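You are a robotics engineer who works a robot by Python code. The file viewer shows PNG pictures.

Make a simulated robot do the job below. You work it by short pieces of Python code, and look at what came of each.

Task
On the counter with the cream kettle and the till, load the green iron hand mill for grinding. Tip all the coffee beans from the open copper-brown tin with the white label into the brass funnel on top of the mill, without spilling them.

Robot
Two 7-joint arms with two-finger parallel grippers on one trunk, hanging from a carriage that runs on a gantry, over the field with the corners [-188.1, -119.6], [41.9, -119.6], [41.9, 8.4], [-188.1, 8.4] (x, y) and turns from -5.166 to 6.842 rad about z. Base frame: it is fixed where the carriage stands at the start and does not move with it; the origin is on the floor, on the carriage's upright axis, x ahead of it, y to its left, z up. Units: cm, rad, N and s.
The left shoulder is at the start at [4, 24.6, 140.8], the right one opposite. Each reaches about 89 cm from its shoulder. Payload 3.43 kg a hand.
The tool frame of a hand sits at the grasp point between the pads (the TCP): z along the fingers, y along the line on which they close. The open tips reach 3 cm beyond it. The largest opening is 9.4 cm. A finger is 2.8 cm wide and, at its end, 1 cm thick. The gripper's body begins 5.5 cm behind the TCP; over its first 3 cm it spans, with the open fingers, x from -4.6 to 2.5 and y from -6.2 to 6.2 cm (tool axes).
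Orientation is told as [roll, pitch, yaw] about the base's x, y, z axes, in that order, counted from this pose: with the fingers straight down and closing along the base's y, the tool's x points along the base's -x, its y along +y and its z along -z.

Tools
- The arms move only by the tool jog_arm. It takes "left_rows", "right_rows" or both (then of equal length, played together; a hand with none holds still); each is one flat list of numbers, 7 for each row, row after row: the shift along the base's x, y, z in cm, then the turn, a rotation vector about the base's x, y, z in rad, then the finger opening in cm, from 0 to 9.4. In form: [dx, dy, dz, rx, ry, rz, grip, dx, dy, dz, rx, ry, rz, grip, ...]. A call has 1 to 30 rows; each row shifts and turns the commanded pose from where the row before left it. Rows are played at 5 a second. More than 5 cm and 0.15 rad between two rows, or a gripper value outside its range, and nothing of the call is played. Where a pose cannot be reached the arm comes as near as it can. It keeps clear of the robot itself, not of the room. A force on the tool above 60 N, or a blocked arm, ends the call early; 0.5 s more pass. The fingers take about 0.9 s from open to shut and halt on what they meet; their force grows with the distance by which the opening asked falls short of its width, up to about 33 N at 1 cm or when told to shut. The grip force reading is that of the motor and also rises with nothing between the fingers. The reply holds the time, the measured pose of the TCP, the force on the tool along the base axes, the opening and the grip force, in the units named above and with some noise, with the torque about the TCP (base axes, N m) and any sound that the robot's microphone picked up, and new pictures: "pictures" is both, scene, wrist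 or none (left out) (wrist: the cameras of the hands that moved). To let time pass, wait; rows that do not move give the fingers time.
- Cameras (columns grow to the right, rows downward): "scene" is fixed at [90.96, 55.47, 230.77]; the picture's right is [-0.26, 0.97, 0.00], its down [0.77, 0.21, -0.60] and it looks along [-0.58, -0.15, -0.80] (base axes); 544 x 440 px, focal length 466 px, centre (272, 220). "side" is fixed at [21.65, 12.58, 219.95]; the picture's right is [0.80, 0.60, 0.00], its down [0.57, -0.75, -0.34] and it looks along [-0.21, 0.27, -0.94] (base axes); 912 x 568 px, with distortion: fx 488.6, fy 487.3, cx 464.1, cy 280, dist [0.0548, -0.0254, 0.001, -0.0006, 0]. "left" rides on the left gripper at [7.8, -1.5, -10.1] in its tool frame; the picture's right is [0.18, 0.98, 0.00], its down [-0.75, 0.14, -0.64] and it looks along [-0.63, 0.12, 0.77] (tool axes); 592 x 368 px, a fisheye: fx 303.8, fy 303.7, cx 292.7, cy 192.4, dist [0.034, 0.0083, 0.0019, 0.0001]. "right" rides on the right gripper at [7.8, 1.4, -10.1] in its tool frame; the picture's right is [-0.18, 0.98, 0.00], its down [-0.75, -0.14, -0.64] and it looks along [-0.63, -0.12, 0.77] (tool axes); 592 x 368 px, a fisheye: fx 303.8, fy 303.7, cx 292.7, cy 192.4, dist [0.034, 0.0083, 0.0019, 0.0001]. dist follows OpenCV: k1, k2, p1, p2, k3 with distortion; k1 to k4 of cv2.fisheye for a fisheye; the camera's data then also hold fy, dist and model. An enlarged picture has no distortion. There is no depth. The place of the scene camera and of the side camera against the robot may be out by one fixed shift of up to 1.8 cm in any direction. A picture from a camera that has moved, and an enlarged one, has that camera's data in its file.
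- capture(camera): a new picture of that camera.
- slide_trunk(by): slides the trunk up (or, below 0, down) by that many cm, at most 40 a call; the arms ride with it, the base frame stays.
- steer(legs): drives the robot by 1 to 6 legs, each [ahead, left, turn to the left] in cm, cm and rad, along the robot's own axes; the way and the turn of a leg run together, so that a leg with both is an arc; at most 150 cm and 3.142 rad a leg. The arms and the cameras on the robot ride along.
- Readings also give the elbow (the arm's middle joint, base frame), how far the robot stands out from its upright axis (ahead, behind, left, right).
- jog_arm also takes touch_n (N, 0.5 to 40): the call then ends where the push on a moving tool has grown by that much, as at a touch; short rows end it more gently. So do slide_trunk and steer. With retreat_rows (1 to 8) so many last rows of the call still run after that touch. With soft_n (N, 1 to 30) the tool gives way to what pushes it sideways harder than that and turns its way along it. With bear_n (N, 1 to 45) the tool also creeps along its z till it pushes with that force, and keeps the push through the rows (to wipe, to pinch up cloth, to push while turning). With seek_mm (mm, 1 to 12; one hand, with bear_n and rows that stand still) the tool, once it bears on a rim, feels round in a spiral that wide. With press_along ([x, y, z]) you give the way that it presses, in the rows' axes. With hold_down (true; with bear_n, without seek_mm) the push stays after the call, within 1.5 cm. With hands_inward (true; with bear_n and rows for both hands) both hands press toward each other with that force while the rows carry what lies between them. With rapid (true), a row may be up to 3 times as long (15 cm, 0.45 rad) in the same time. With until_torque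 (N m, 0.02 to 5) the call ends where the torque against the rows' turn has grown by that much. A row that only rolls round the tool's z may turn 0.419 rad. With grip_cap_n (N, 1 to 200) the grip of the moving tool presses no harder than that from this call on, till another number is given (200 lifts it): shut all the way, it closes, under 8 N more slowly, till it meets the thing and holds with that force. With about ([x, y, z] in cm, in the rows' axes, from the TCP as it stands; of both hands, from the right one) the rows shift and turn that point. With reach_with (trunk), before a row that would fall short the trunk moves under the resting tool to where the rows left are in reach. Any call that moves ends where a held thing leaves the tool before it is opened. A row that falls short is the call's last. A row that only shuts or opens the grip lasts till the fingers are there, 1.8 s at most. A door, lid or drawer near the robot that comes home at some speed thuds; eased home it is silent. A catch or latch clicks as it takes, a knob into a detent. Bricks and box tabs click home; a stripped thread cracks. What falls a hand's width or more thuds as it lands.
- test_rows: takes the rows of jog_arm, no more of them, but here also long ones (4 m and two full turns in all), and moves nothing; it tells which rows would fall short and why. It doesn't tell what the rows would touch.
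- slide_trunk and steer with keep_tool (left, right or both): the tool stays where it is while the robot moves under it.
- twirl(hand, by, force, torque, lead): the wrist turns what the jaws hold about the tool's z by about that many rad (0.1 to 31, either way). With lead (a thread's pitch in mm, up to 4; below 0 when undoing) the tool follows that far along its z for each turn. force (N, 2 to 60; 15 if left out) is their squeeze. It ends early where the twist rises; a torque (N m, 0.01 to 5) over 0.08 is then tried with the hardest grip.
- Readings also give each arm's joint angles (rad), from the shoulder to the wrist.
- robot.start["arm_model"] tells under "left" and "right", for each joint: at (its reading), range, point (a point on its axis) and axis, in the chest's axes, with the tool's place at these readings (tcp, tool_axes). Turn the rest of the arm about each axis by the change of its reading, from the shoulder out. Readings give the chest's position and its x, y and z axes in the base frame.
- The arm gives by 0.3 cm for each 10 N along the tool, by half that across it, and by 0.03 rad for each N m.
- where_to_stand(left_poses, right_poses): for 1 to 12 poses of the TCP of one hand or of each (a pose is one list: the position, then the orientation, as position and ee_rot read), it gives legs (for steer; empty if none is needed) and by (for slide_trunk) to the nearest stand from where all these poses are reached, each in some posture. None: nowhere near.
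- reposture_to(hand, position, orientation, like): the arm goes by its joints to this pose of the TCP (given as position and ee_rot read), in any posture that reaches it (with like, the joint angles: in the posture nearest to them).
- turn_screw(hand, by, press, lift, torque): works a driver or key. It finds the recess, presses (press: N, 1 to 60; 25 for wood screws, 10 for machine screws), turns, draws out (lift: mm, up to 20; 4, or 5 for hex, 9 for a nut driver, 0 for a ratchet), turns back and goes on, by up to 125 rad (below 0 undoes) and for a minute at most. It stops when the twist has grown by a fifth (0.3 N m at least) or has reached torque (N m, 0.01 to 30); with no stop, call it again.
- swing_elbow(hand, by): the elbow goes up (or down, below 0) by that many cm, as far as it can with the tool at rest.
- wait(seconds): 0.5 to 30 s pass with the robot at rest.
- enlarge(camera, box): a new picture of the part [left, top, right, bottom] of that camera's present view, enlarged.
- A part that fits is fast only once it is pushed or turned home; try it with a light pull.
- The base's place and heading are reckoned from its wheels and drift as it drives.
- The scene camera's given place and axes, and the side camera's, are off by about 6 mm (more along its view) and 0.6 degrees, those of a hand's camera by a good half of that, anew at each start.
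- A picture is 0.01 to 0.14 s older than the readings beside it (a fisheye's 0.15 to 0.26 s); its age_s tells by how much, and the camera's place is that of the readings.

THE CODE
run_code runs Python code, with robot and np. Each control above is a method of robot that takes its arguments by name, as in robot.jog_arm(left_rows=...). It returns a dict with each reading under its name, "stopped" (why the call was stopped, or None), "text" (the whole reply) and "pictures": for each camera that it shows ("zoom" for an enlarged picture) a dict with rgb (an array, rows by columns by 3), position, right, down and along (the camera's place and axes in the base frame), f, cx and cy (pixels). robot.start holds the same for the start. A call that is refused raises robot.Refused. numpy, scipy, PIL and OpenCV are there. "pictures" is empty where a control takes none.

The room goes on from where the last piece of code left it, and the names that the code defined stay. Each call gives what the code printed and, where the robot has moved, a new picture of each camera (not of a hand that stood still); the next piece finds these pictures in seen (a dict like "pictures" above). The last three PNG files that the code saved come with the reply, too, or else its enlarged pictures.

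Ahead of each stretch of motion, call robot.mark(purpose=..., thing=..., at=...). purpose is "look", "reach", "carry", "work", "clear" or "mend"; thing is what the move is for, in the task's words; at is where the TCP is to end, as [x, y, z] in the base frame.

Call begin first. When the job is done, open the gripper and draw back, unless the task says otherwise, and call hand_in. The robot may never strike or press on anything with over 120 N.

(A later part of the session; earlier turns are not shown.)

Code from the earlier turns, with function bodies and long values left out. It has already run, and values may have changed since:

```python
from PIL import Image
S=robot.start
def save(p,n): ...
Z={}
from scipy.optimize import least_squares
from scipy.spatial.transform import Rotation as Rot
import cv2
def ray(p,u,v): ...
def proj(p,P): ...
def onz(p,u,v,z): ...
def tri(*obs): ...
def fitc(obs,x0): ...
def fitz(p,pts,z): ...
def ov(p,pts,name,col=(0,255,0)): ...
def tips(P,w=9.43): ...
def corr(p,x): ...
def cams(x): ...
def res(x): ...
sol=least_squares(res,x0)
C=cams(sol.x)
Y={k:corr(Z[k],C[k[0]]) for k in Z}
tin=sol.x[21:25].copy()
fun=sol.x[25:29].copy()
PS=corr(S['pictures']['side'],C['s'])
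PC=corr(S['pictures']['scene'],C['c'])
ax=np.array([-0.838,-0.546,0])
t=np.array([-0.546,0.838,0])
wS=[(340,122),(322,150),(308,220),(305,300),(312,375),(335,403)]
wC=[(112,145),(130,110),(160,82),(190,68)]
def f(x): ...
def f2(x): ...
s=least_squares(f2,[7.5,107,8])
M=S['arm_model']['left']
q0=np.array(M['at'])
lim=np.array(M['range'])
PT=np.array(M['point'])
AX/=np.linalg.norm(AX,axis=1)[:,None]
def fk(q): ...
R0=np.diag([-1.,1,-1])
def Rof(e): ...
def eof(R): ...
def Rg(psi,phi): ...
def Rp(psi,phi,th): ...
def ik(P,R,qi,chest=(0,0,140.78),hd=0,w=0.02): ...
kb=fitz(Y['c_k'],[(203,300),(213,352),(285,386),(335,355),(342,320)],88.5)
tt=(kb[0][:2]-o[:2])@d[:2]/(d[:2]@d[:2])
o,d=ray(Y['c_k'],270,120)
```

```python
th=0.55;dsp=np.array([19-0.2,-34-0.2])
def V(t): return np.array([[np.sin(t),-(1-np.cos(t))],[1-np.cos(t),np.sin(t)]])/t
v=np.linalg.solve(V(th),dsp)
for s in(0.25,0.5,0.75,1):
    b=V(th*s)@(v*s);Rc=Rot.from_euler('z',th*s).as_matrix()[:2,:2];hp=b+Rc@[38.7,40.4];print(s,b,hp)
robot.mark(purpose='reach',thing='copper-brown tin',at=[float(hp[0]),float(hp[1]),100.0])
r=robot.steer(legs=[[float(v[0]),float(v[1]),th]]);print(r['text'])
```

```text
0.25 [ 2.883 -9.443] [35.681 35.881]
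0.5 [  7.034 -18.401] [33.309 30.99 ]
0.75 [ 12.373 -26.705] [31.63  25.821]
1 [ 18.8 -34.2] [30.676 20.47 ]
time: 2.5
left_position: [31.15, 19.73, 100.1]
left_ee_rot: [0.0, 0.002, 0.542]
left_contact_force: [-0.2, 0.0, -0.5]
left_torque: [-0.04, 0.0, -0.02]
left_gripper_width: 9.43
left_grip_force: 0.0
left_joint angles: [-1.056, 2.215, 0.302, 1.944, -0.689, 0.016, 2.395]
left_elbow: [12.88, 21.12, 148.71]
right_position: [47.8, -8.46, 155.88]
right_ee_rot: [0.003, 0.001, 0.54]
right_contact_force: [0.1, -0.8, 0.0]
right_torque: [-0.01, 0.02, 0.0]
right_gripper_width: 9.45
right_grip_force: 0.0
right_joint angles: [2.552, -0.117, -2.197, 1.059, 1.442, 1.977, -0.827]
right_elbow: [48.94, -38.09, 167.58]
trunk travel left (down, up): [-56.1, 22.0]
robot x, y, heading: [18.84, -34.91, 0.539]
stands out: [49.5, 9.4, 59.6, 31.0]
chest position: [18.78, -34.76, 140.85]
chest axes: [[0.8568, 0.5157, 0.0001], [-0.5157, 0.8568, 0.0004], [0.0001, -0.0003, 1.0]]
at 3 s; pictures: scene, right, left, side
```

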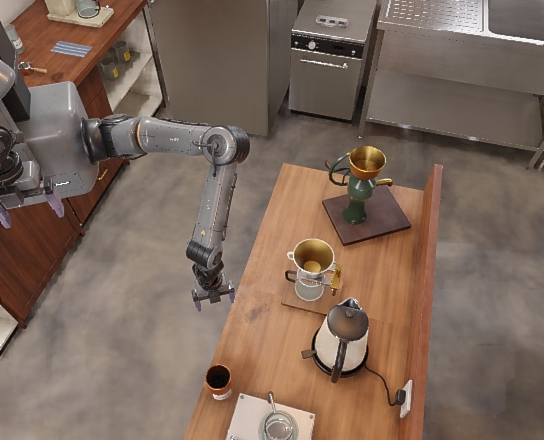

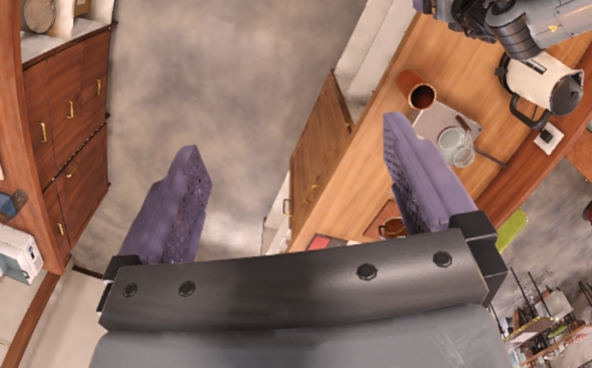

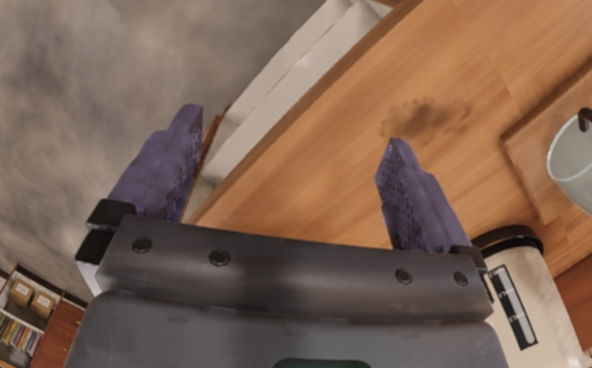

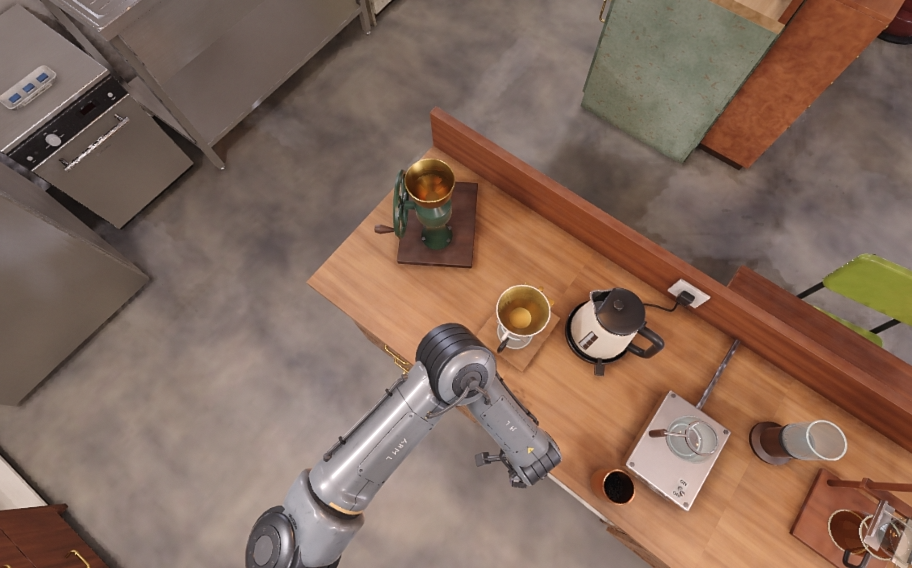

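```python
def mkrows(fn,grip,ds=3.5,da=0.13,ease=True,nmin=2):
    # fn(s)->(P,R), s in 0..1 ; rows of even, eased pace
    ss=np.linspace(0,1,400);ps=[fn(s) for s in ss]
    c=np.r_[0,np.cumsum([max(np.linalg.norm(b[0]-a[0])/ds,Rot.from_matrix(b[1]@a[1].T).magnitude()/da)+1e-9 for a,b in zip(ps,ps[1:])])]
    n=max(nmin,int(np.ceil(c[-1]+(1.6 if ease else 0))))
    w=np.ones(n)
    if ease and n>=4: w[[0,-1]]=0.45;w[[1,-2]]=0.8
    sk=np.interp(np.r_[0,np.cumsum(w)]/w.sum()*c[-1],c,ss)
    ps=[fn(s) for s in sk];rows=[]
    for a,b in zip(ps,ps[1:]): rows+=[*map(float,b[0]-a[0]),*map(float,Rot.from_matrix(b[1]@a[1].T).as_rotvec()),float(grip)]
    return rows,ps
def sim(ps,r,every=3):
    q=np.array(r['left_joint angles'])
    for i,(P,R) in enumerate(ps):
        q,e,el=ik(P,R,q,np.array(r['chest position']),r['robot x, y, heading'][2],w=0.05)
        if i%every==0 or i==len(ps)-1: print(i,P.round(1),q.round(2),round(e,2),el.round(0),'cam',(P+R@[7.8,-1.5,-10.1]).round(0))
def ss(x): x=np.clip(x,0,1);return x*x*(3-2*x)
PSI,PHI=50,15
G=np.array([52.9,28.3,92.1]);RG=Rg(PSI,PHI);PRE=G-11*RG[:,2]
Pa=np.array(r['left_position']);Ra=Rof(r['left_ee_rot'])
tw0=np.radians(180-PSI)+r['left_ee_rot'][2]
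def fn(s):
    R=Rg(PSI,90+(PHI-90)*(0.3*s+0.7*s*s))@Rot.from_euler('z',-tw0*(1-s)).as_matrix()
    mid=np.array([38,14,99.5]);return (1-s)**2*Pa+2*s*(1-s)*mid+s*s*PRE,R
print(Rot.from_matrix(fn(0)[1]@Ra.T).magnitude())
rows,ps=mkrows(fn,9.4,da=0.14);print(len(rows)//7);sim(ps,r)
print(robot.test_rows(left_rows=rows)['text'])
Z['r2']=robot.enlarge(camera='right',box=[390,60,490,160])['pictures']['zoom']
def circ(c,rad,z,n=40): a=np.linspace(0,2*np.pi,n,endpoint=False);return np.stack([c[0]+rad*np.cos(a),c[1]+rad*np.sin(a),np.full(n,z)],1)
ov(Z['r2'],np.r_[circ(tin,tin[3],tin[2]),sol.x[29:].reshape(-1,3)],'a.png')
```

```text
0.002000000000000058
25
0 [ 31.2  19.7 100.1] [-1.04  2.23  0.28  1.95 -0.67  0.02  2.4 ] 0.0 [ 13.  21. 149.] cam [ 25.  14. 110.]
3 [32.6 18.7 99.9] [-1.06  2.28  0.28  1.98 -0.63 -0.05  2.17] 0.0 [ 15.  21. 149.] cam [ 25.  15. 110.]
6 [34.6 17.6 99.6] [-1.09  2.32  0.31  2.02 -0.59 -0.18  1.85] 0.0 [ 16.  21. 149.] cam [ 26.  16. 109.]
9 [36.5 17.1 99.1] [-1.14  2.36  0.33  2.05 -0.55 -0.36  1.52] 0.0 [ 18.  21. 148.] cam [ 27.  18. 108.]
12 [38.4 17.  98.5] [-1.15  2.57  0.2   2.06 -0.36 -0.54  1.28] 0.16 [ 24.  18. 150.] cam [ 30.  19. 108.]
15 [40.4 17.3 97.7] [-1.15  2.57  0.16  2.09 -0.25 -0.7   0.86] 2.38 [ 24.  18. 150.] cam [ 32.  19. 108.]
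18 [42.2 17.9 96.9] [-1.15  2.57  0.12  2.09 -0.13 -0.83  0.43] 5.07 [ 24.  18. 150.] cam [ 35.  19. 108.]
21 [44.1 18.8 96. ] [-1.15  2.57  0.1   2.08 -0.02 -0.93  0.01] 8.24 [ 24.  18. 150.] cam [ 38.  17. 107.]
24 [45.8 20.  95.1] [-1.15  2.57  0.09  2.07  0.06 -1.01 -0.36] 11.6 [ 24.  18. 150.] cam [ 40.  16. 105.]
25 [46.1 20.2 94.9] [-1.15  2.57  0.09  2.06  0.07 -1.02 -0.42] 12.17 [ 24.  18. 150.] cam [ 40.  15. 105.]
left hand would fall short: row 13, 14, 15, 16, 17, 18, 19, 20, 21, 22, 23, 24, 25 (row 13: joint 1, 2 at its end (1 is at the shoulder); short by 0.7 cm and 0.122 rad; another posture of the arm reaches the last pose; with reach_with the robot looks for a place from which the rows are in reach)
at 3 s; pictures: scene, side, a.png
```

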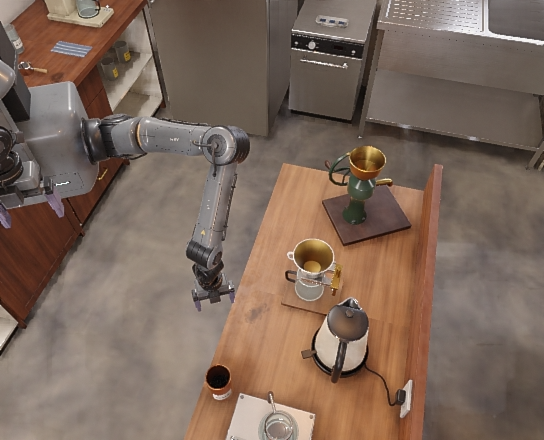

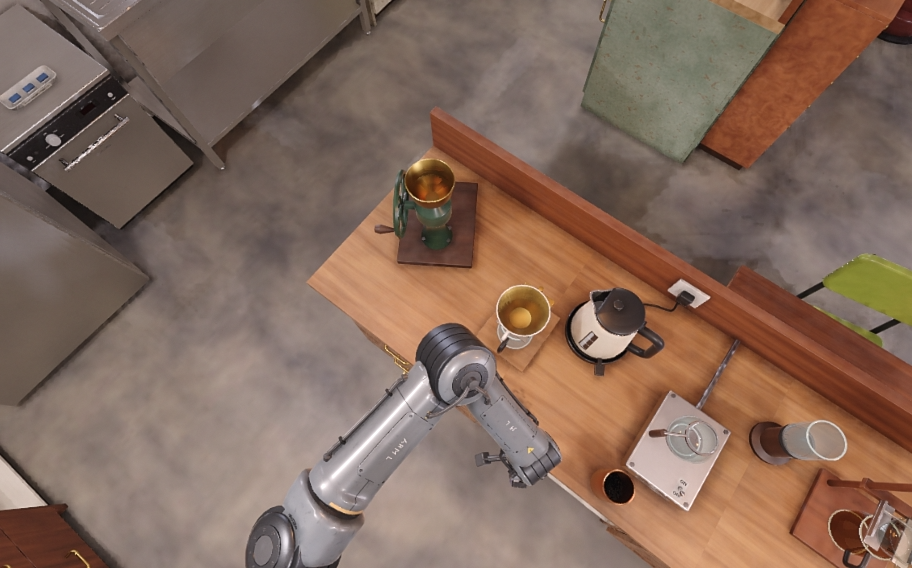

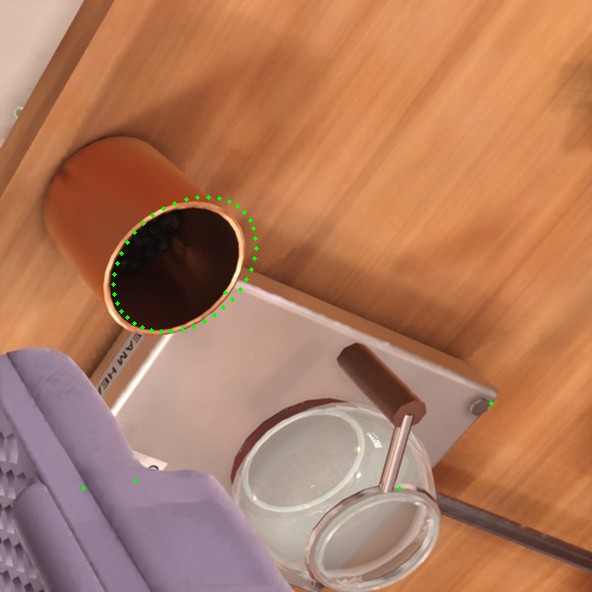

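```python
ch=np.array(r['chest position']);hd=r['robot x, y, heading'][2];Rc=Rot.from_euler('z',hd).as_matrix()
qa=np.array(r['left_joint angles'])
def ikj(P,R,qi,j,val):
    P=Rc.T@(np.array(P)-ch);R=Rc.T@R
    def f(q):
        p,rr,_=fk(q);return np.r_[p-P,20*Rot.from_matrix(rr@R.T).as_rotvec(),5*(q[j]-val)]
    s=least_squares(f,qi,bounds=(lim[:,0],lim[:,1]));return s.x,np.linalg.norm(s.fun)
def wfk(q):
    p,R,pts=fk(q);return Rc@p+ch,Rc@R,pts@Rc.T+ch
PRE=G-12*RG[:,2]
qi=np.array([0.3,0.6,-1,1.5,0.5,-0.6,-2])
for j3 in(-1.4,-1.1,-0.8,-0.5,-0.2,0.1):
    qb,e=ikj(PRE,RG,qi,2,j3);print(j3,qb.round(2),round(e,2),'elbow',wfk(qb)[2][3].round(0))
    print('   ',[tuple(map(int,wfk(qa+(qb-qa)*s)[0].round())) for s in np.linspace(0,1,11)])
```

```text
-1.4 [ 0.36  0.78 -1.4   1.6   1.2  -0.69 -2.34] 0.0 elbow [  7.  12. 117.]
    [(31, 20, 100), (31, 25, 101), (30, 30, 101), (29, 33, 101), (28, 35, 100), (28, 35, 98), (30, 34, 96), (32, 32, 95), (36, 28, 94), (41, 24, 94), (45, 19, 95)]
-1.1 [ 0.17  0.72 -1.1   1.63  1.09 -0.57 -2.45] 0.0 elbow [  4.   9. 114.]
    [(31, 20, 100), (31, 25, 100), (31, 29, 101), (30, 32, 101), (30, 33, 100), (30, 34, 99), (31, 33, 97), (33, 31, 96), (37, 28, 95), (41, 24, 94), (45, 19, 95)]
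-0.8 [-0.01  0.61 -0.8   1.65  0.95 -0.44 -2.58] 0.0 elbow [  2.   5. 112.]
    [(31, 20, 100), (31, 24, 100), (31, 27, 101), (31, 30, 100), (31, 32, 100), (31, 32, 99), (32, 32, 98), (34, 30, 96), (37, 28, 95), (41, 24, 95), (45, 19, 95)]
-0.5 [-0.15  0.43 -0.5   1.68  0.77 -0.32 -2.74] 0.0 elbow [  1.  -2. 109.]
    [(31, 20, 100), (32, 23, 100), (32, 26, 100), (32, 28, 100), (32, 30, 100), (32, 31, 99), (33, 31, 98), (35, 29, 97), (37, 27, 95), (41, 24, 95), (45, 19, 95)]
-0.2 [-0.24  0.18 -0.2   1.71  0.52 -0.21 -2.95] 0.0 elbow [  2.  -9. 108.]
    [(31, 20, 100), (32, 23, 100), (32, 25, 101), (32, 27, 100), (32, 29, 100), (33, 29, 99), (33, 29, 98), (35, 28, 97), (37, 26, 96), (41, 23, 95), (45, 19, 95)]
0.1 [-0.26  0.1  -0.09  1.71  0.41 -0.17 -3.  ] 1.08 elbow [  3. -12. 107.]
    [(31, 20, 100), (32, 23, 100), (32, 25, 101), (32, 27, 101), (32, 28, 100), (33, 29, 100), (33, 29, 98), (35, 28, 97), (37, 26, 96), (41, 23, 95), (45, 20, 95)]
at 3 s; pictures: none, as the robot has not moved
```

```python
qb,e=ikj(PRE,RG,qi,2,-0.9)
HP=np.array([[x,y,z] for x in(-1.4,1.4) for y in(-6,6) for z in(3,)]+[[x,y,z] for x in(-4.6,2.5) for y in(-6.5,6.5) for z in(-5.5,-9)]+[[7.8+a,-1.5+b,-10.8+c] for a in(-2,2.5) for b in(-2,2) for c in(-2,2)])
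mz=1e9;mt=1e9
for s in np.linspace(0,1,41):
    p,R,pts=wfk(qa+(qb-qa)*s);W=HP@R.T+p
    mz=min(mz,W[:,2].min());mt=min(mt,(np.linalg.norm(W[:,:2]-tin[:2],axis=1)-3.7).min())
print('lowest',mz,'to tin',mt)
if mz>88.8 and mt>3:
    robot.mark(purpose='reach',thing='copper-brown tin',at=[float(x) for x in PRE])
    r=robot.reposture_to(hand='left',position=[float(x) for x in PRE],orientation=[float(x) for x in eof(RG)],like=[float(x) for x in qb]);print(r['text'])
    print(Rot.from_matrix(Rof(r['left_ee_rot'])@RG.T).as_rotvec())
```

```text
lowest 89.43220320668232 to tin 3.732099985504
time: 8.5
left_position: [45.47, 19.4, 95.16]
left_ee_rot: [0.01, 1.305, -2.255]
left_contact_force: [-0.3, 0.3, 0.1]
left_torque: [0.02, 0.01, 0.02]
left_gripper_width: 9.43
left_grip_force: 0.0
left_joint angles: [0.058, 0.658, -0.909, 1.639, 1.004, -0.496, -2.525]
left_elbow: [2.75, 6.21, 112.5]
right_position: [47.84, -8.51, 155.87]
right_ee_rot: [0.0, -0.001, 0.544]
right_contact_force: [-0.1, -0.2, 0.0]
right_torque: [-0.01, -0.01, 0.0]
right_gripper_width: 9.45
right_grip_force: 0.1
right_joint angles: [2.552, -0.117, -2.199, 1.059, 1.443, 1.977, -0.826]
right_elbow: [48.95, -37.73, 167.64]
trunk travel left (down, up): [-56.1, 22.0]
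robot x, y, heading: [18.87, -34.94, 0.541]
stands out: [55.8, 9.4, 51.8, 31.0]
chest position: [18.77, -34.88, 140.94]
chest axes: [[0.8567, 0.5158, 0.0001], [-0.5158, 0.8567, -0.0001], [-0.0001, 0.0, 1.0]]
[-0.005  0.001  0.004]
at 9 s; pictures: scene, left, side
```

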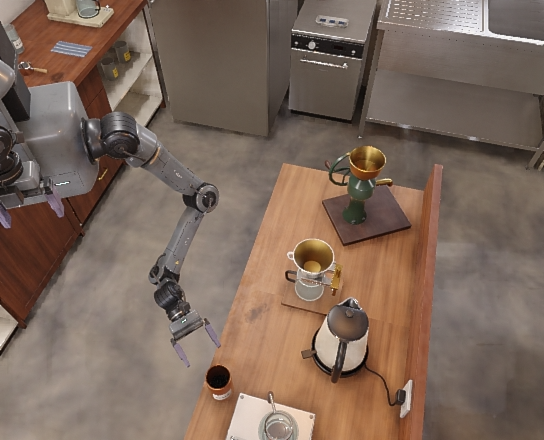

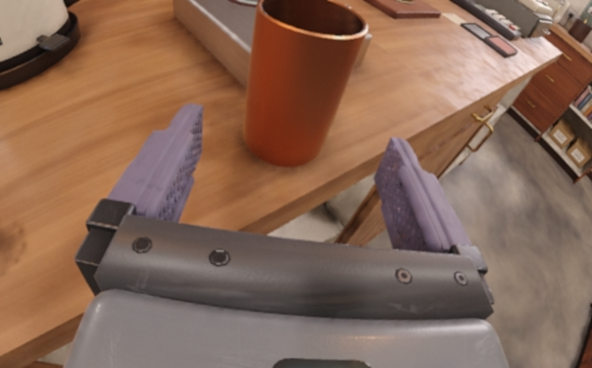

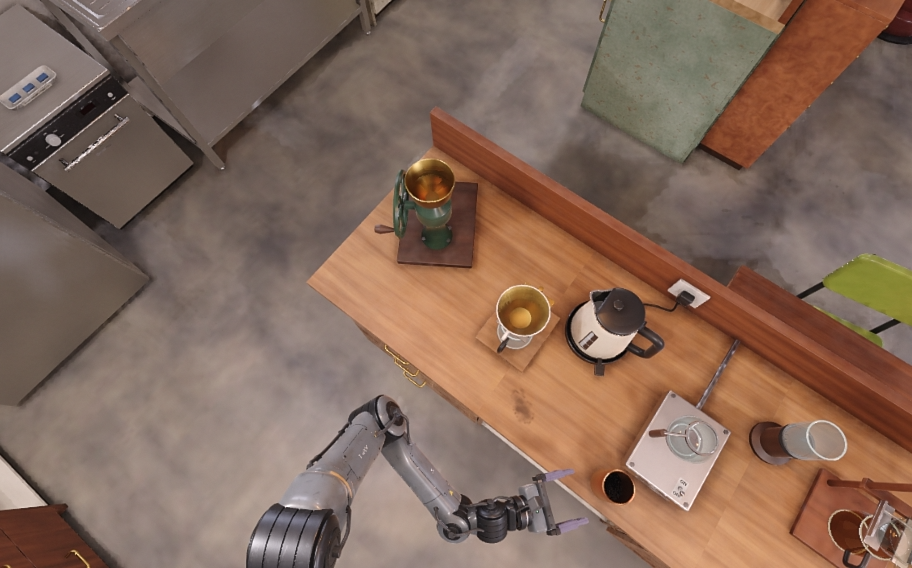

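```python
Z['l1']=robot.enlarge(camera='left',box=[205,0,405,180])['pictures']['zoom']
ov(Z['l1'],np.r_[circ(tin,tin[3],tin[2]),circ(tin,tin[3],87)],'a.png')
Z['s_g']=robot.enlarge(camera='side',box=[510,450,650,545])['pictures']['zoom'];Y['s_g']=corr(Z['s_g'],C['s'])
Z['c_g']=robot.enlarge(camera='scene',box=[150,305,260,410])['pictures']['zoom'];Y['c_g']=corr(Z['c_g'],C['c'])
P=np.array(r['left_position']);R=Rof(r['left_ee_rot'])
T=np.array([[x,y,3] for x in(-0.9,0.9) for y in(-5.7,-4.7,4.7,5.7)])@R.T+P
ov(Y['s_g'],np.r_[T,circ(tin,tin[3],tin[2])],'b.png');ov(Y['c_g'],np.r_[T,circ(tin,tin[3],tin[2])],'c.png')
```

```text
at 9 s; pictures: a.png, b.png, c.png
```

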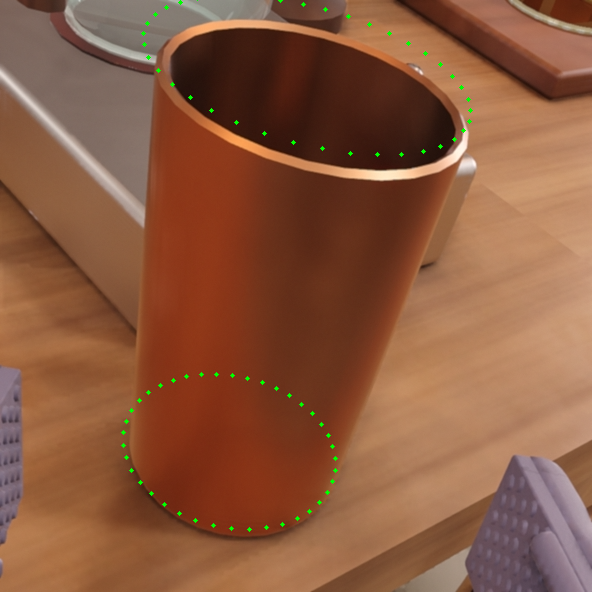

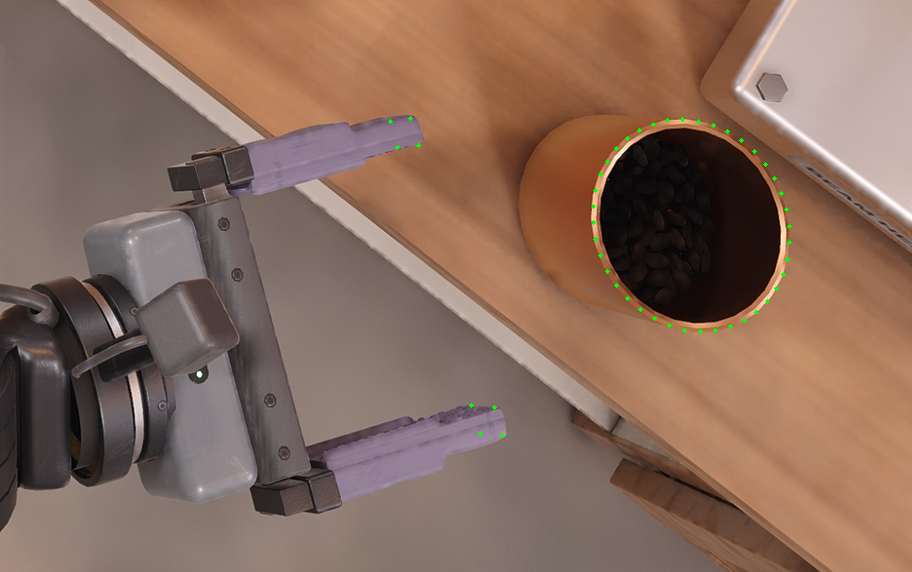

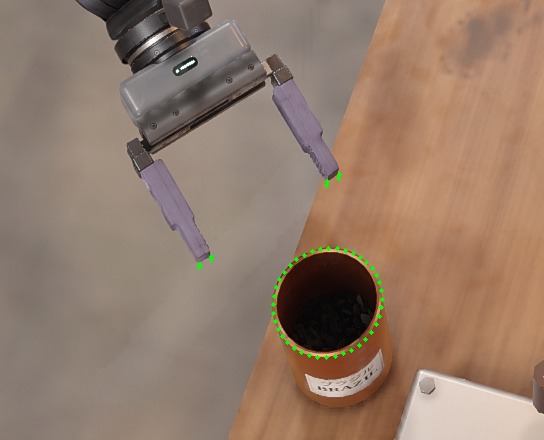

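```python
tinL=[(156,62),(175,34),(240,20),(320,28),(400,59),(450,99),(467,135),(448,168),(385,180),(300,170),(225,141),(175,100)]
baseL=[(130,455),(150,500),(200,530),(250,537),(300,521),(330,490)]
P1=np.array(r['left_position']);R1=Rof(r['left_ee_rot'])
known2=[('s_g',417,131,P1+R1@[0,-5.2,3]),('s_g',501,422,P1+R1@[0,5.2,3]),('c_g',333,175,P1+R1@[0,-5.2,3]),('c_g',205,257,P1+R1@[0,5.2,3])]
def res2(x):
    rr=list(res(x[:-3]));C=cams(x);dr=np.r_[x[-3:-1],0];c=x[21:25]
    rr+=list(dr[:2]/0.4)
    p=corr(Z['l1'],np.r_[dr,0,0,0])
    for u,v in tinL: rr.append((np.hypot(*(onz(p,u,v,c[2])[:2]-c[:2]))-c[3])/0.25)
    for u,v in baseL: rr.append((np.hypot(*(onz(p,u,v,x[-1])[:2]-c[:2]))-c[3])/0.15)
    for k,u,v,X in known2:
        o,d=ray(corr(Z[k],C[k[0]]),u,v);w=X+dr-o;rr+=list((w-d*(w@d))/0.25)
    return np.array(rr)
sol2=least_squares(res2,np.r_[sol.x,0,0,87]);C=cams(sol2.x);x=sol2.x
print(C,sol2.cost,'\ntin',x[21:25],'fun',x[25:29],'drift',x[-3:-1],'counter',x[-1])
print('left only',[ (z,fitz(Z['l1'],tinL,z)) for z in(97.7,97.9,98.1)])
DR=np.r_[x[-3:-1],0]
for k in 'sc': C[k]=C[k]-np.r_[DR,0,0,0]
tin=x[21:25]-np.r_[DR,0];fun=x[25:29]-np.r_[DR,0];ZC=x[-1];print(tin,fun)
G=np.r_[tin[:2],91.8]
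def seg(Pa,Ra,Pb,Rb,g): return [*map(float,Pb-Pa),*map(float,Rot.from_matrix(Rb@Ra.T).as_rotvec()),float(g)]
PSP=105;a=np.radians(PSP);U=-np.array([np.sin(a),-np.cos(a),0])
way=[(P1,R1),(G,RG),(G+[0,0,15],RG),(np.array([47,38,121.]),Rg(57,15)),(np.array([20,52,127.]),Rg(82,15)),(np.r_[fun[:2],124]-U*12,Rp(PSP,15,20)),(np.r_[fun[:2],123]-U*8,Rp(PSP,15,60)),(np.r_[fun[:2],124]-U*8,Rp(PSP,15,95)),(np.r_[fun[:2],125]-U*3,Rp(PSP,15,140))]
rows=sum([seg(*a_,*b_,9.4) for a_,b_ in zip(way,way[1:])],[])
print(robot.test_rows(left_rows=rows)['text']);sim(way,r,1)
```

```text
{'s': array([-0.267, -1.196, -0.602,  0.002, -0.001, -0.004]), 'c': array([-0.387, -1.296, -0.491,  0.001, -0.001,  0.005]), 'r': array([-0.114,  0.122,  0.096,  0.002,  0.002,  0.001])} 21.75329404766833 
tin [52.889 28.278 98.079  3.66 ] fun [-22.348  56.303 118.728   5.986] drift [-0.034  0.129] counter 86.7461230426385
left only [(97.7, (array([53.72, 28.8 ,  3.81]), np.float64(0.15))), (97.9, (array([53.34, 28.42,  3.71]), np.float64(0.14))), (98.1, (array([52.96, 28.04,  3.61]), np.float64(0.14)))]
[52.923 28.149 98.079  3.66 ] [-22.314  56.175 118.728   5.986]
every row is in reach
0 [45.5 19.4 95.2] [ 0.08  0.67 -0.94  1.63  1.02 -0.51 -2.51] 0.0 [  3.   7. 113.] cam [ 39.  14. 105.]
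1 [52.9 28.1 91.8] [ 0.32  0.55 -0.92  1.18  0.74 -0.4  -2.27] 0.0 [ 11.   7. 113.] cam [ 47.  23. 102.]
2 [ 52.9  28.1 106.8] [ 0.37  0.81 -0.91  1.69  0.71 -0.76 -2.36] 0.0 [  7.  13. 118.] cam [ 47.  23. 117.]
3 [ 47.  38. 121.] [ 0.32  1.08 -0.5   1.87  0.23 -0.96 -2.04] 0.0 [  1.  17. 125.] cam [ 42.  32. 131.]
4 [ 20.  52. 127.] [-0.27  0.86  0.63  1.85 -0.08 -0.96 -2.21] 0.0 [ -7.  10. 120.] cam [ 17.  45. 137.]
5 [-10.7  59.3 124. ] [-0.34  0.74  1.18  1.43 -0.2  -0.63 -2.1 ] 0.0 [ -9.   6. 119.] cam [-13.  51. 133.]
6 [-14.6  58.2 123. ] [-0.14  0.65  1.44  1.33 -0.45 -0.4  -1.71] 0.0 [ -5.   6. 116.] cam [-22.  48. 127.]
7 [-14.6  58.2 124. ] [ 0.08  0.61  1.57  1.28 -0.57 -0.3  -1.38] 0.0 [ -0.   8. 115.] cam [-22.  48. 122.]
8 [-19.4  57.  125. ] [ 0.27  0.64  1.8   1.18 -0.69 -0.19 -0.92] 0.0 [  3.  11. 116.] cam [-23.  48. 116.]
at 9 s; pictures: scene, side
```

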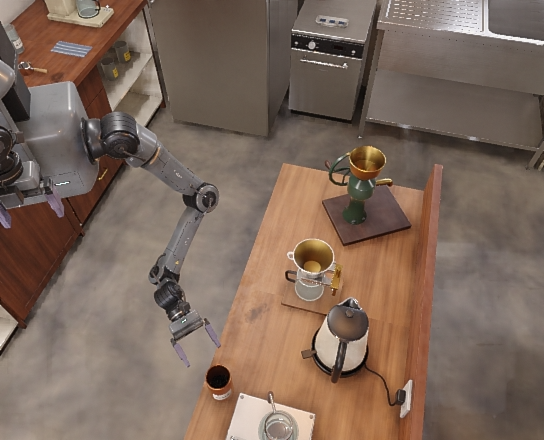

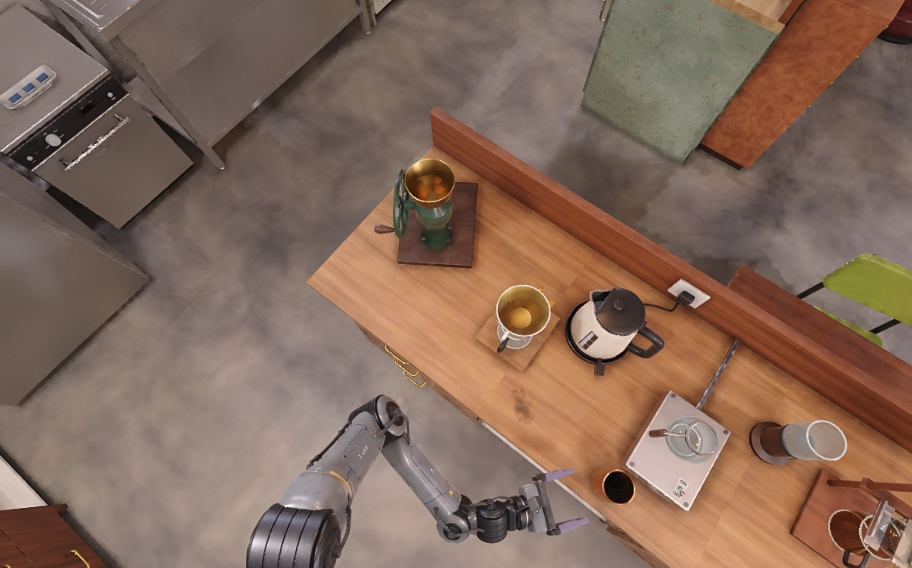

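```python
PHI=7;RG0=RG.copy();RG=Rg(PSI,PHI)
G=np.r_[tin[:2],92.0]-0.7*RG[:,2]
def lin(Pa,Ra,Pb,Rb):
    w=Rot.from_matrix(Rb@Ra.T).as_rotvec()
    return lambda s:(Pa+(Pb-Pa)*s,Rot.from_rotvec(w*s).as_matrix()@Ra)
rows,ps=mkrows(lin(PRE,RG0,G,RG),9.4,ds=1.8)
robot.mark(purpose='reach',thing='copper-brown tin',at=[float(x) for x in G])
r=robot.jog_arm(left_rows=rows+[0,0,0,0,0,0,9.4]+[0,0,0,0,0,0,0],grip_cap_n=22);print(r['text'],G)
Z['s_g']=robot.enlarge(camera='side',box=[540,440,680,535])['pictures']['zoom'];save(Z['s_g'],'a.png')
Z['c_g']=robot.enlarge(camera='scene',box=[160,325,270,420])['pictures']['zoom'];save(Z['c_g'],'b.png')
```

```text
time: 11.9
left_position: [52.45, 27.61, 92.05]
left_ee_rot: [-0.009, 1.451, -2.275]
left_contact_force: [-0.5, 0.3, 0.4]
left_mean force: [0.14, 0.18, 0.14]
left_torque: [0.01, 0.01, -0.04]
left_gripper_width: 7.41
left_grip_force: 19.8
left_joint angles: [0.288, 0.466, -0.883, 1.084, 0.867, -0.216, -2.321]
left_elbow: [12.38, 5.15, 111.46]
right_position: [47.84, -8.51, 155.87]
right_ee_rot: [0.0, -0.001, 0.544]
right_contact_force: [0.9, -0.5, -0.8]
right_mean force: [0.08, 0.08, 0.14]
right_torque: [-0.01, 0.03, 0.0]
right_gripper_width: 9.45
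right_grip_force: 0.0
right_joint angles: [2.552, -0.117, -2.199, 1.059, 1.443, 1.977, -0.826]
right_elbow: [48.95, -37.73, 167.64]
left joints allow a turn about the tool's z of: [1.745, -4.363]
trunk travel left (down, up): [-56.1, 22.0]
robot x, y, heading: [18.87, -34.94, 0.541]
stands out: [65.6, 9.4, 46.0, 31.0]
chest position: [18.76, -34.88, 140.94]
chest axes: [[0.8567, 0.5158, 0.0], [-0.5158, 0.8567, 0.0], [0.0, 0.0, 1.0]] [52.476 27.617 92.085]
at 12 s; pictures: scene, left, side, a.png, b.png
```

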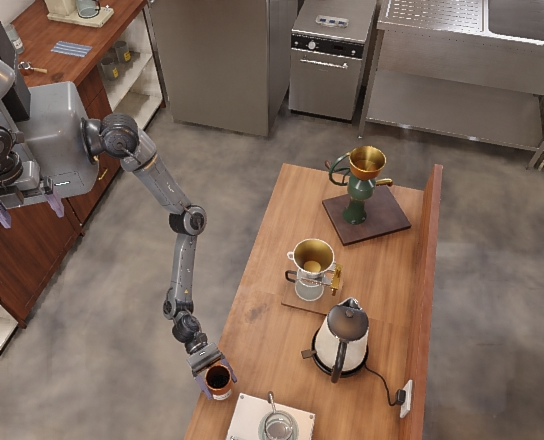

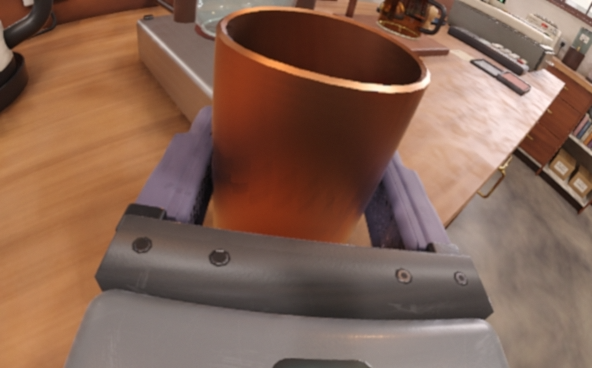

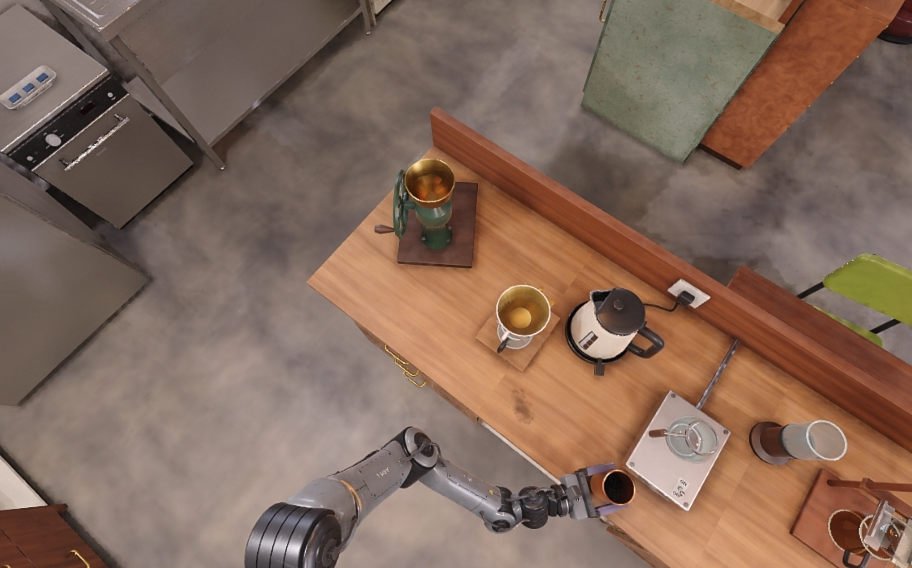

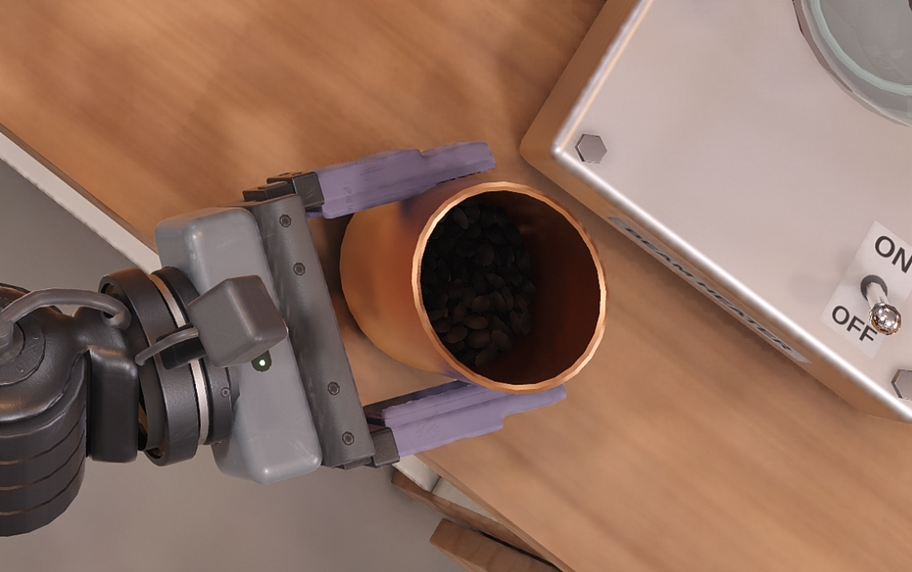

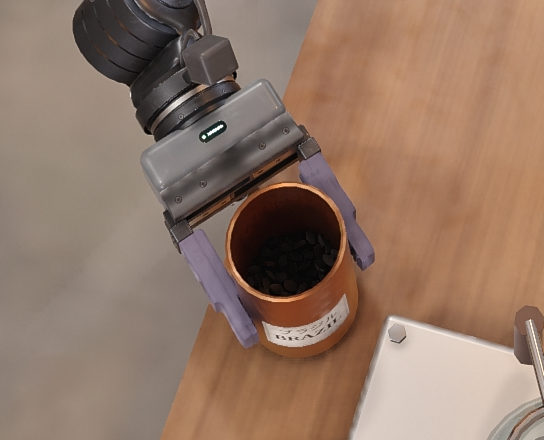

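```python
from scipy.spatial import cKDTree
from scipy.interpolate import PchipInterpolator,CubicSpline
Pg=np.array(r['left_position']);Rgm=Rof(r['left_ee_rot']);L0=seen['left']
rimL=[(216,24),(232,11),(270,6),(330,14),(390,38),(424,64),(431,80),(415,91),(370,92),(310,79),(255,59),(225,39)]
print([(z,fitz(L0,rimL,z)) for z in(97.7,97.9,98.1)])
RT=3.72;RIM=RG.T@(np.r_[tin[:2],97.95]-G);AXT=RG.T@[0,0,1];LIP=RIM+[0,-RT,0];print(RIM,AXT)
e2=np.cross(AXT,[0,1,0]);an=np.linspace(0,2*np.pi,48,endpoint=False)
ring=RT*(np.cos(an)[:,None]*[0,1,0]+np.sin(an)[:,None]*e2)
TINP=np.concatenate([RIM-AXT*h+ring for h in np.linspace(0,11.2,24)])
def box(x,y,z): return np.array(np.meshgrid(*[np.linspace(a,b,max(2,int(abs(b-a)/0.4))) for a,b in(x,y,z)])).reshape(3,-1).T
FING=np.concatenate([box((-1.4,1.4),(s*3.7,s*4.8),(0,3)) for s in(-1,1)]+[box((-1.5,1.5),(s*3.7,s*5.3),(-4,0.5)) for s in(-1,1)]+[box((-1.6,1.6),(s*3.7,s*5.5),(-7,-4)) for s in(-1,1)])
BODY=np.concatenate([box((-2.5,2.5),(-5.3,5.3),(-9.5,-5)),box((-4.8,-2),(-1.8,1.8),(-9.5,-5.5)),box((-4,4),(-4,4),(-22,-9.5))])
CAM=np.concatenate([box((6.6,10.8),(-3.5,0.1),(-13.3,-9.1)),box((3,8),(-2.2,0.3),(-13,-10.5))])
def obst(fun):
    F=np.concatenate([circ(fun,rr,fun[2]-dz,100) for dz,rr in((0,6),(0.5,6),(1,5.95),(2,5.8),(3,5.6),(4,5.3),(5,4.8),(6,4.2),(7,3.5),(10,5),(12,5))])
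    a=np.linspace(0,2*np.pi,200);W=np.r_[fun[:2],105.4]+ax*8.8+9.3*(np.cos(a)[:,None]*[-0.546,0.838,0]+np.sin(a)[:,None]*[0,0,1])
    return cKDTree(F),cKDTree(W)
PSP=115;a=np.radians(PSP);U=-np.array([np.sin(a),-np.cos(a),0])
TH=[45,60,75,90,105,120,140]
fu=PchipInterpolator(TH,[-3.8,-2.9,-2.5,-2.4,-2.3,-2.2,-2.0]);fz=PchipInterpolator(TH,[5.6,4.0,2.6,1.3,0.4,-0.1,-0.2])
def pour(th):
    R=Rp(PSP,PHI,th);L=np.r_[fun[:2],fun[2]+fz(th)]+U*fu(th);return L-R@LIP,R
def clear():
    F,W=obst(fun)
    for th in(45,52,60,68,75,82,90,98,105,120,130,140):
        P,R=pour(th);print(th,P.round(1),{n:round(F.query(c@R.T+P)[0].min(),1) for n,c in(('tin',TINP),('fing',FING),('body',BODY),('cam',CAM))},'wheel',round(W.query(np.r_[TINP,BODY,CAM]@R.T+P)[0].min(),1))
clear()
PP,RPP=pour(45)
kn=np.array([G,G+[-0.4,0,8],[45,33,116],[22,46,124],[0,56,124],PP]);tk=np.r_[0,np.cumsum(np.linalg.norm(np.diff(kn,axis=0),axis=1))];tk/=tk[-1]
sp=PchipInterpolator(tk,kn);fps=PchipInterpolator(tk,[PSI,PSI,57,80,102,PSP]);fth=PchipInterpolator(tk,[0,0,0,0,20,45])
carry=lambda s:(sp(s),Rp(float(fps(s)),PHI,float(fth(s))))
rows,ps=mkrows(carry,0,ds=3.7,da=0.12);print(len(rows)//7);sim(ps,r)
print(robot.test_rows(left_rows=rows)['text'])
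way=ps[::3]+[pour(t_) for t_ in(45,75,105,125,140)]
print(robot.test_rows(left_rows=sum([seg(*a_,*b_,0) for a_,b_ in zip(way,way[1:])],[]))['text'])
```

```text
[(97.7, (array([53.68, 28.99,  3.94]), np.float64(0.14))), (97.9, (array([53.17, 28.53,  3.7 ]), np.float64(0.13))), (98.1, (array([52.65, 28.06,  3.45]), np.float64(0.12)))]
[ 5.906 -0.    -0.025] [ 0.993  0.    -0.122]
45 [-12.4  60.  122.8] {'tin': np.float64(2.4), 'fing': np.float64(0.8), 'body': np.float64(2.4), 'cam': np.float64(7.8)} wheel 14.8
52 [-12.8  59.9 122.9] {'tin': np.float64(2.2), 'fing': np.float64(0.6), 'body': np.float64(2.0), 'cam': np.float64(6.9)} wheel 14.4
60 [-13.1  59.7 123. ] {'tin': np.float64(1.9), 'fing': np.float64(0.4), 'body': np.float64(1.6), 'cam': np.float64(5.9)} wheel 13.8
68 [-13.4  59.5 123.2] {'tin': np.float64(1.7), 'fing': np.float64(0.2), 'body': np.float64(1.3), 'cam': np.float64(5.1)} wheel 12.3
75 [-13.7  59.4 123.4] {'tin': np.float64(1.6), 'fing': np.float64(0.4), 'body': np.float64(1.2), 'cam': np.float64(4.4)} wheel 11.0
82 [-14.1  59.3 123.6] {'tin': np.float64(1.4), 'fing': np.float64(0.6), 'body': np.float64(1.3), 'cam': np.float64(3.8)} wheel 9.8
90 [-14.5  59.  123.7] {'tin': np.float64(1.3), 'fing': np.float64(0.8), 'body': np.float64(1.5), 'cam': np.float64(3.2)} wheel 8.5
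98 [-15.1  58.8 124. ] {'tin': np.float64(1.3), 'fing': np.float64(0.9), 'body': np.float64(1.5), 'cam': np.float64(2.8)} wheel 7.5
105 [-15.7  58.5 124.2] {'tin': np.float64(1.3), 'fing': np.float64(1.0), 'body': np.float64(1.5), 'cam': np.float64(2.8)} wheel 6.8
120 [-17.1  57.8 124.8] {'tin': np.float64(1.8), 'fing': np.float64(1.1), 'body': np.float64(1.5), 'cam': np.float64(2.8)} wheel 5.9
130 [-18.2  57.3 125.2] {'tin': np.float64(2.4), 'fing': np.float64(1.5), 'body': np.float64(1.5), 'cam': np.float64(2.9)} wheel 5.6
140 [-19.4  56.8 125.4] {'tin': np.float64(2.9), 'fing': np.float64(2.0), 'body': np.float64(1.6), 'cam': np.float64(2.9)} wheel 5.0
28
0 [52.5 27.6 92.1] [ 0.31  0.48 -0.93  1.08  0.88 -0.24 -2.29] 0.0 [ 12.   6. 112.] cam [ 45.  22. 101.]
3 [ 52.1  27.6 100.1] [ 0.35  0.69 -1.03  1.42  0.93 -0.49 -2.34] 0.0 [  9.  11. 115.] cam [ 45.  22. 109.]
6 [ 49.1  29.8 110. ] [ 0.41  0.93 -1.06  1.74  0.96 -0.73 -2.38] 0.0 [  5.  16. 121.] cam [ 42.  23. 119.]
9 [ 43.1  34.2 117.4] [ 0.45  1.19 -1.05  1.93  0.95 -0.91 -2.28] 0.0 [  1.  18. 128.] cam [ 37.  27. 126.]
12 [ 34.7  39.2 121.6] [ 0.42  1.47 -1.03  2.01  0.86 -1.03 -2.03] 0.0 [ -4.  19. 136.] cam [ 30.  31. 131.]
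15 [ 25.5  44.2 123.8] [ 0.42  1.73 -1.09  2.02  0.66 -1.08 -1.62] 0.0 [ -8.  17. 144.] cam [ 22.  36. 133.]
18 [ 16.  49. 124.] [ 0.49  1.87 -1.22  1.93  0.46 -1.06 -1.27] 0.0 [-10.  15. 148.] cam [ 14.  40. 133.]
21 [  6.3  53.5 124. ] [ 0.6   1.93 -1.37  1.78  0.31 -0.99 -0.89] 0.0 [-11.  14. 149.] cam [  4.  44. 132.]
24 [ -3.6  57.3 123.9] [ 0.7   1.94 -1.5   1.59  0.2  -0.91 -0.51] 0.0 [-12.  13. 148.] cam [ -6.  47. 131.]
27 [-11.3  59.7 123. ] [ 0.75  1.89 -1.61  1.38  0.16 -0.85 -0.12] 0.0 [-12.  14. 147.] cam [-14.  49. 129.]
28 [-12.4  60.  122.8] [ 0.75  1.88 -1.62  1.35  0.15 -0.84 -0.05] 0.0 [-12.  14. 146.] cam [-15.  49. 128.]
every row is in reach
every row is in reach
at 12 s; pictures: scene, side
```

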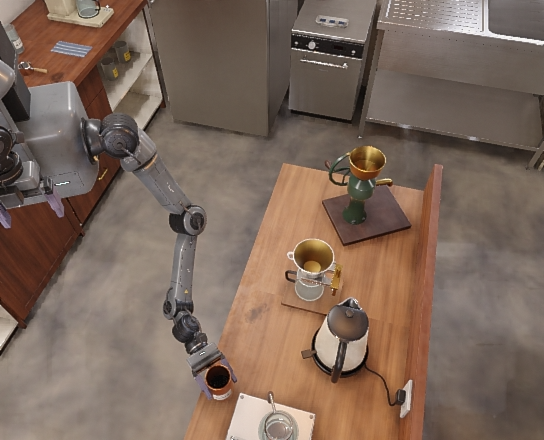

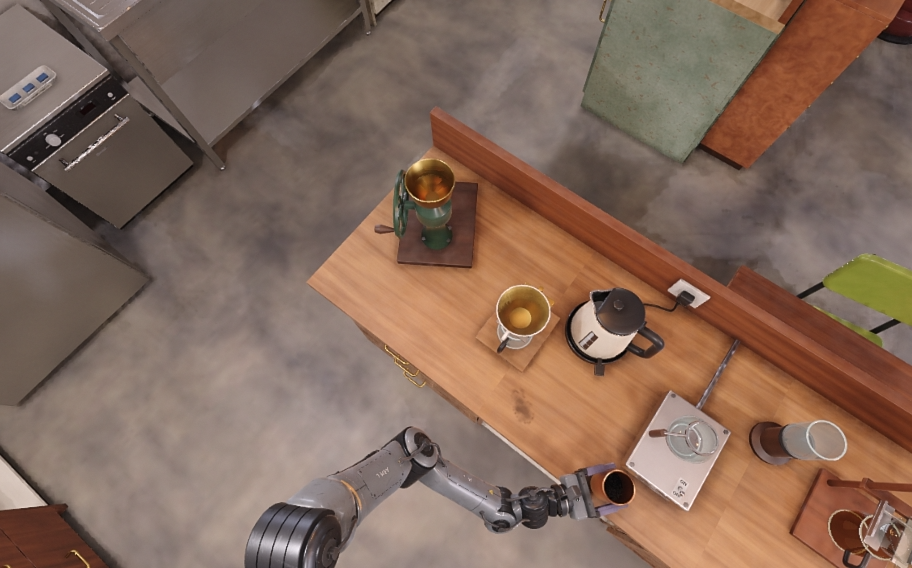

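```python
TH0=35;PP=np.array([-9.8,61.2,124.4]);RPP=Rp(PSP,PHI,TH0)
kn=np.array([G,G+[-0.4,0,8],[45,33,116],[22,46,124],[2,56,124.4],PP]);tk=np.r_[0,np.cumsum(np.linalg.norm(np.diff(kn,axis=0),axis=1))];tk/=tk[-1]
sp=PchipInterpolator(tk,kn);fps=PchipInterpolator(tk,[PSI,PSI,57,80,102,PSP]);fth=PchipInterpolator(tk,[0,0,0,0,12,TH0])
rows,ps=mkrows(carry,0,ds=3.4,da=0.12);print(len(rows)//7)
robot.mark(purpose='carry',thing='copper-brown tin',at=[float(x) for x in PP])
r=robot.jog_arm(left_rows=rows);print(r['text'])
P=np.array(r['left_position']);R=Rof(r['left_ee_rot']);print(P-PP,Rot.from_matrix(R@RPP.T).as_rotvec())
pts=np.r_[circ(fun,fun[3],fun[2]),(RIM+ring)@R.T+P]
Z['s_p']=robot.enlarge(camera='side',box=[380,130,530,230])['pictures']['zoom'];ov(corr(Z['s_p'],C['s']),pts,'a.png')
Z['c_p']=robot.enlarge(camera='scene',box=[325,125,435,215])['pictures']['zoom'];ov(corr(Z['c_p'],C['c']),pts,'b.png')
L1=robot.capture(camera='left')['pictures']['left']
def ov2(p,pts,name,k=2):
    im=cv2.resize(p['rgb'],None,fx=k,fy=k,interpolation=cv2.INTER_CUBIC)
    for u,v in proj(p,np.array(pts,float)): cv2.circle(im,(int(round(u*k)),int(round(v*k))),2,(0,255,0),-1)
    Image.fromarray(im).save(name)
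ov2(L1,pts,'c.png')
```

```text
29
time: 18.1
left_position: [-9.71, 61.12, 124.4]
left_ee_rot: [1.395, 0.952, 0.225]
left_contact_force: [-0.6, -0.1, -2.4]
left_torque: [-0.06, 0.03, -0.03]
left_gripper_width: 7.4
left_grip_force: 19.4
left_joint angles: [0.548, 1.88, -1.37, 1.356, 0.0, -0.86, -0.131]
left_elbow: [-10.52, 14.92, 147.92]
right_position: [47.85, -8.46, 155.98]
right_ee_rot: [0.001, 0.0, 0.542]
right_contact_force: [-0.8, -0.6, -0.5]
right_torque: [0.03, -0.01, 0.04]
right_gripper_width: 9.45
right_grip_force: 0.1
right_joint angles: [2.553, -0.117, -2.201, 1.059, 1.443, 1.976, -0.829]
right_elbow: [48.73, -38.17, 167.72]
left joints allow a turn about the tool's z of: [4.363, -5.061]
trunk travel left (down, up): [-56.1, 22.0]
robot x, y, heading: [18.87, -34.94, 0.541]
stands out: [49.5, 9.4, 100.5, 31.0]
chest position: [18.76, -34.9, 140.92]
chest axes: [[0.8567, 0.5158, 0.0], [-0.5158, 0.8567, -0.0002], [-0.0001, 0.0002, 1.0]]
[ 0.09 -0.08  0.  ] [-0.003  0.002  0.002]
at 18 s; pictures: scene, left, side, a.png, b.png, c.png
```

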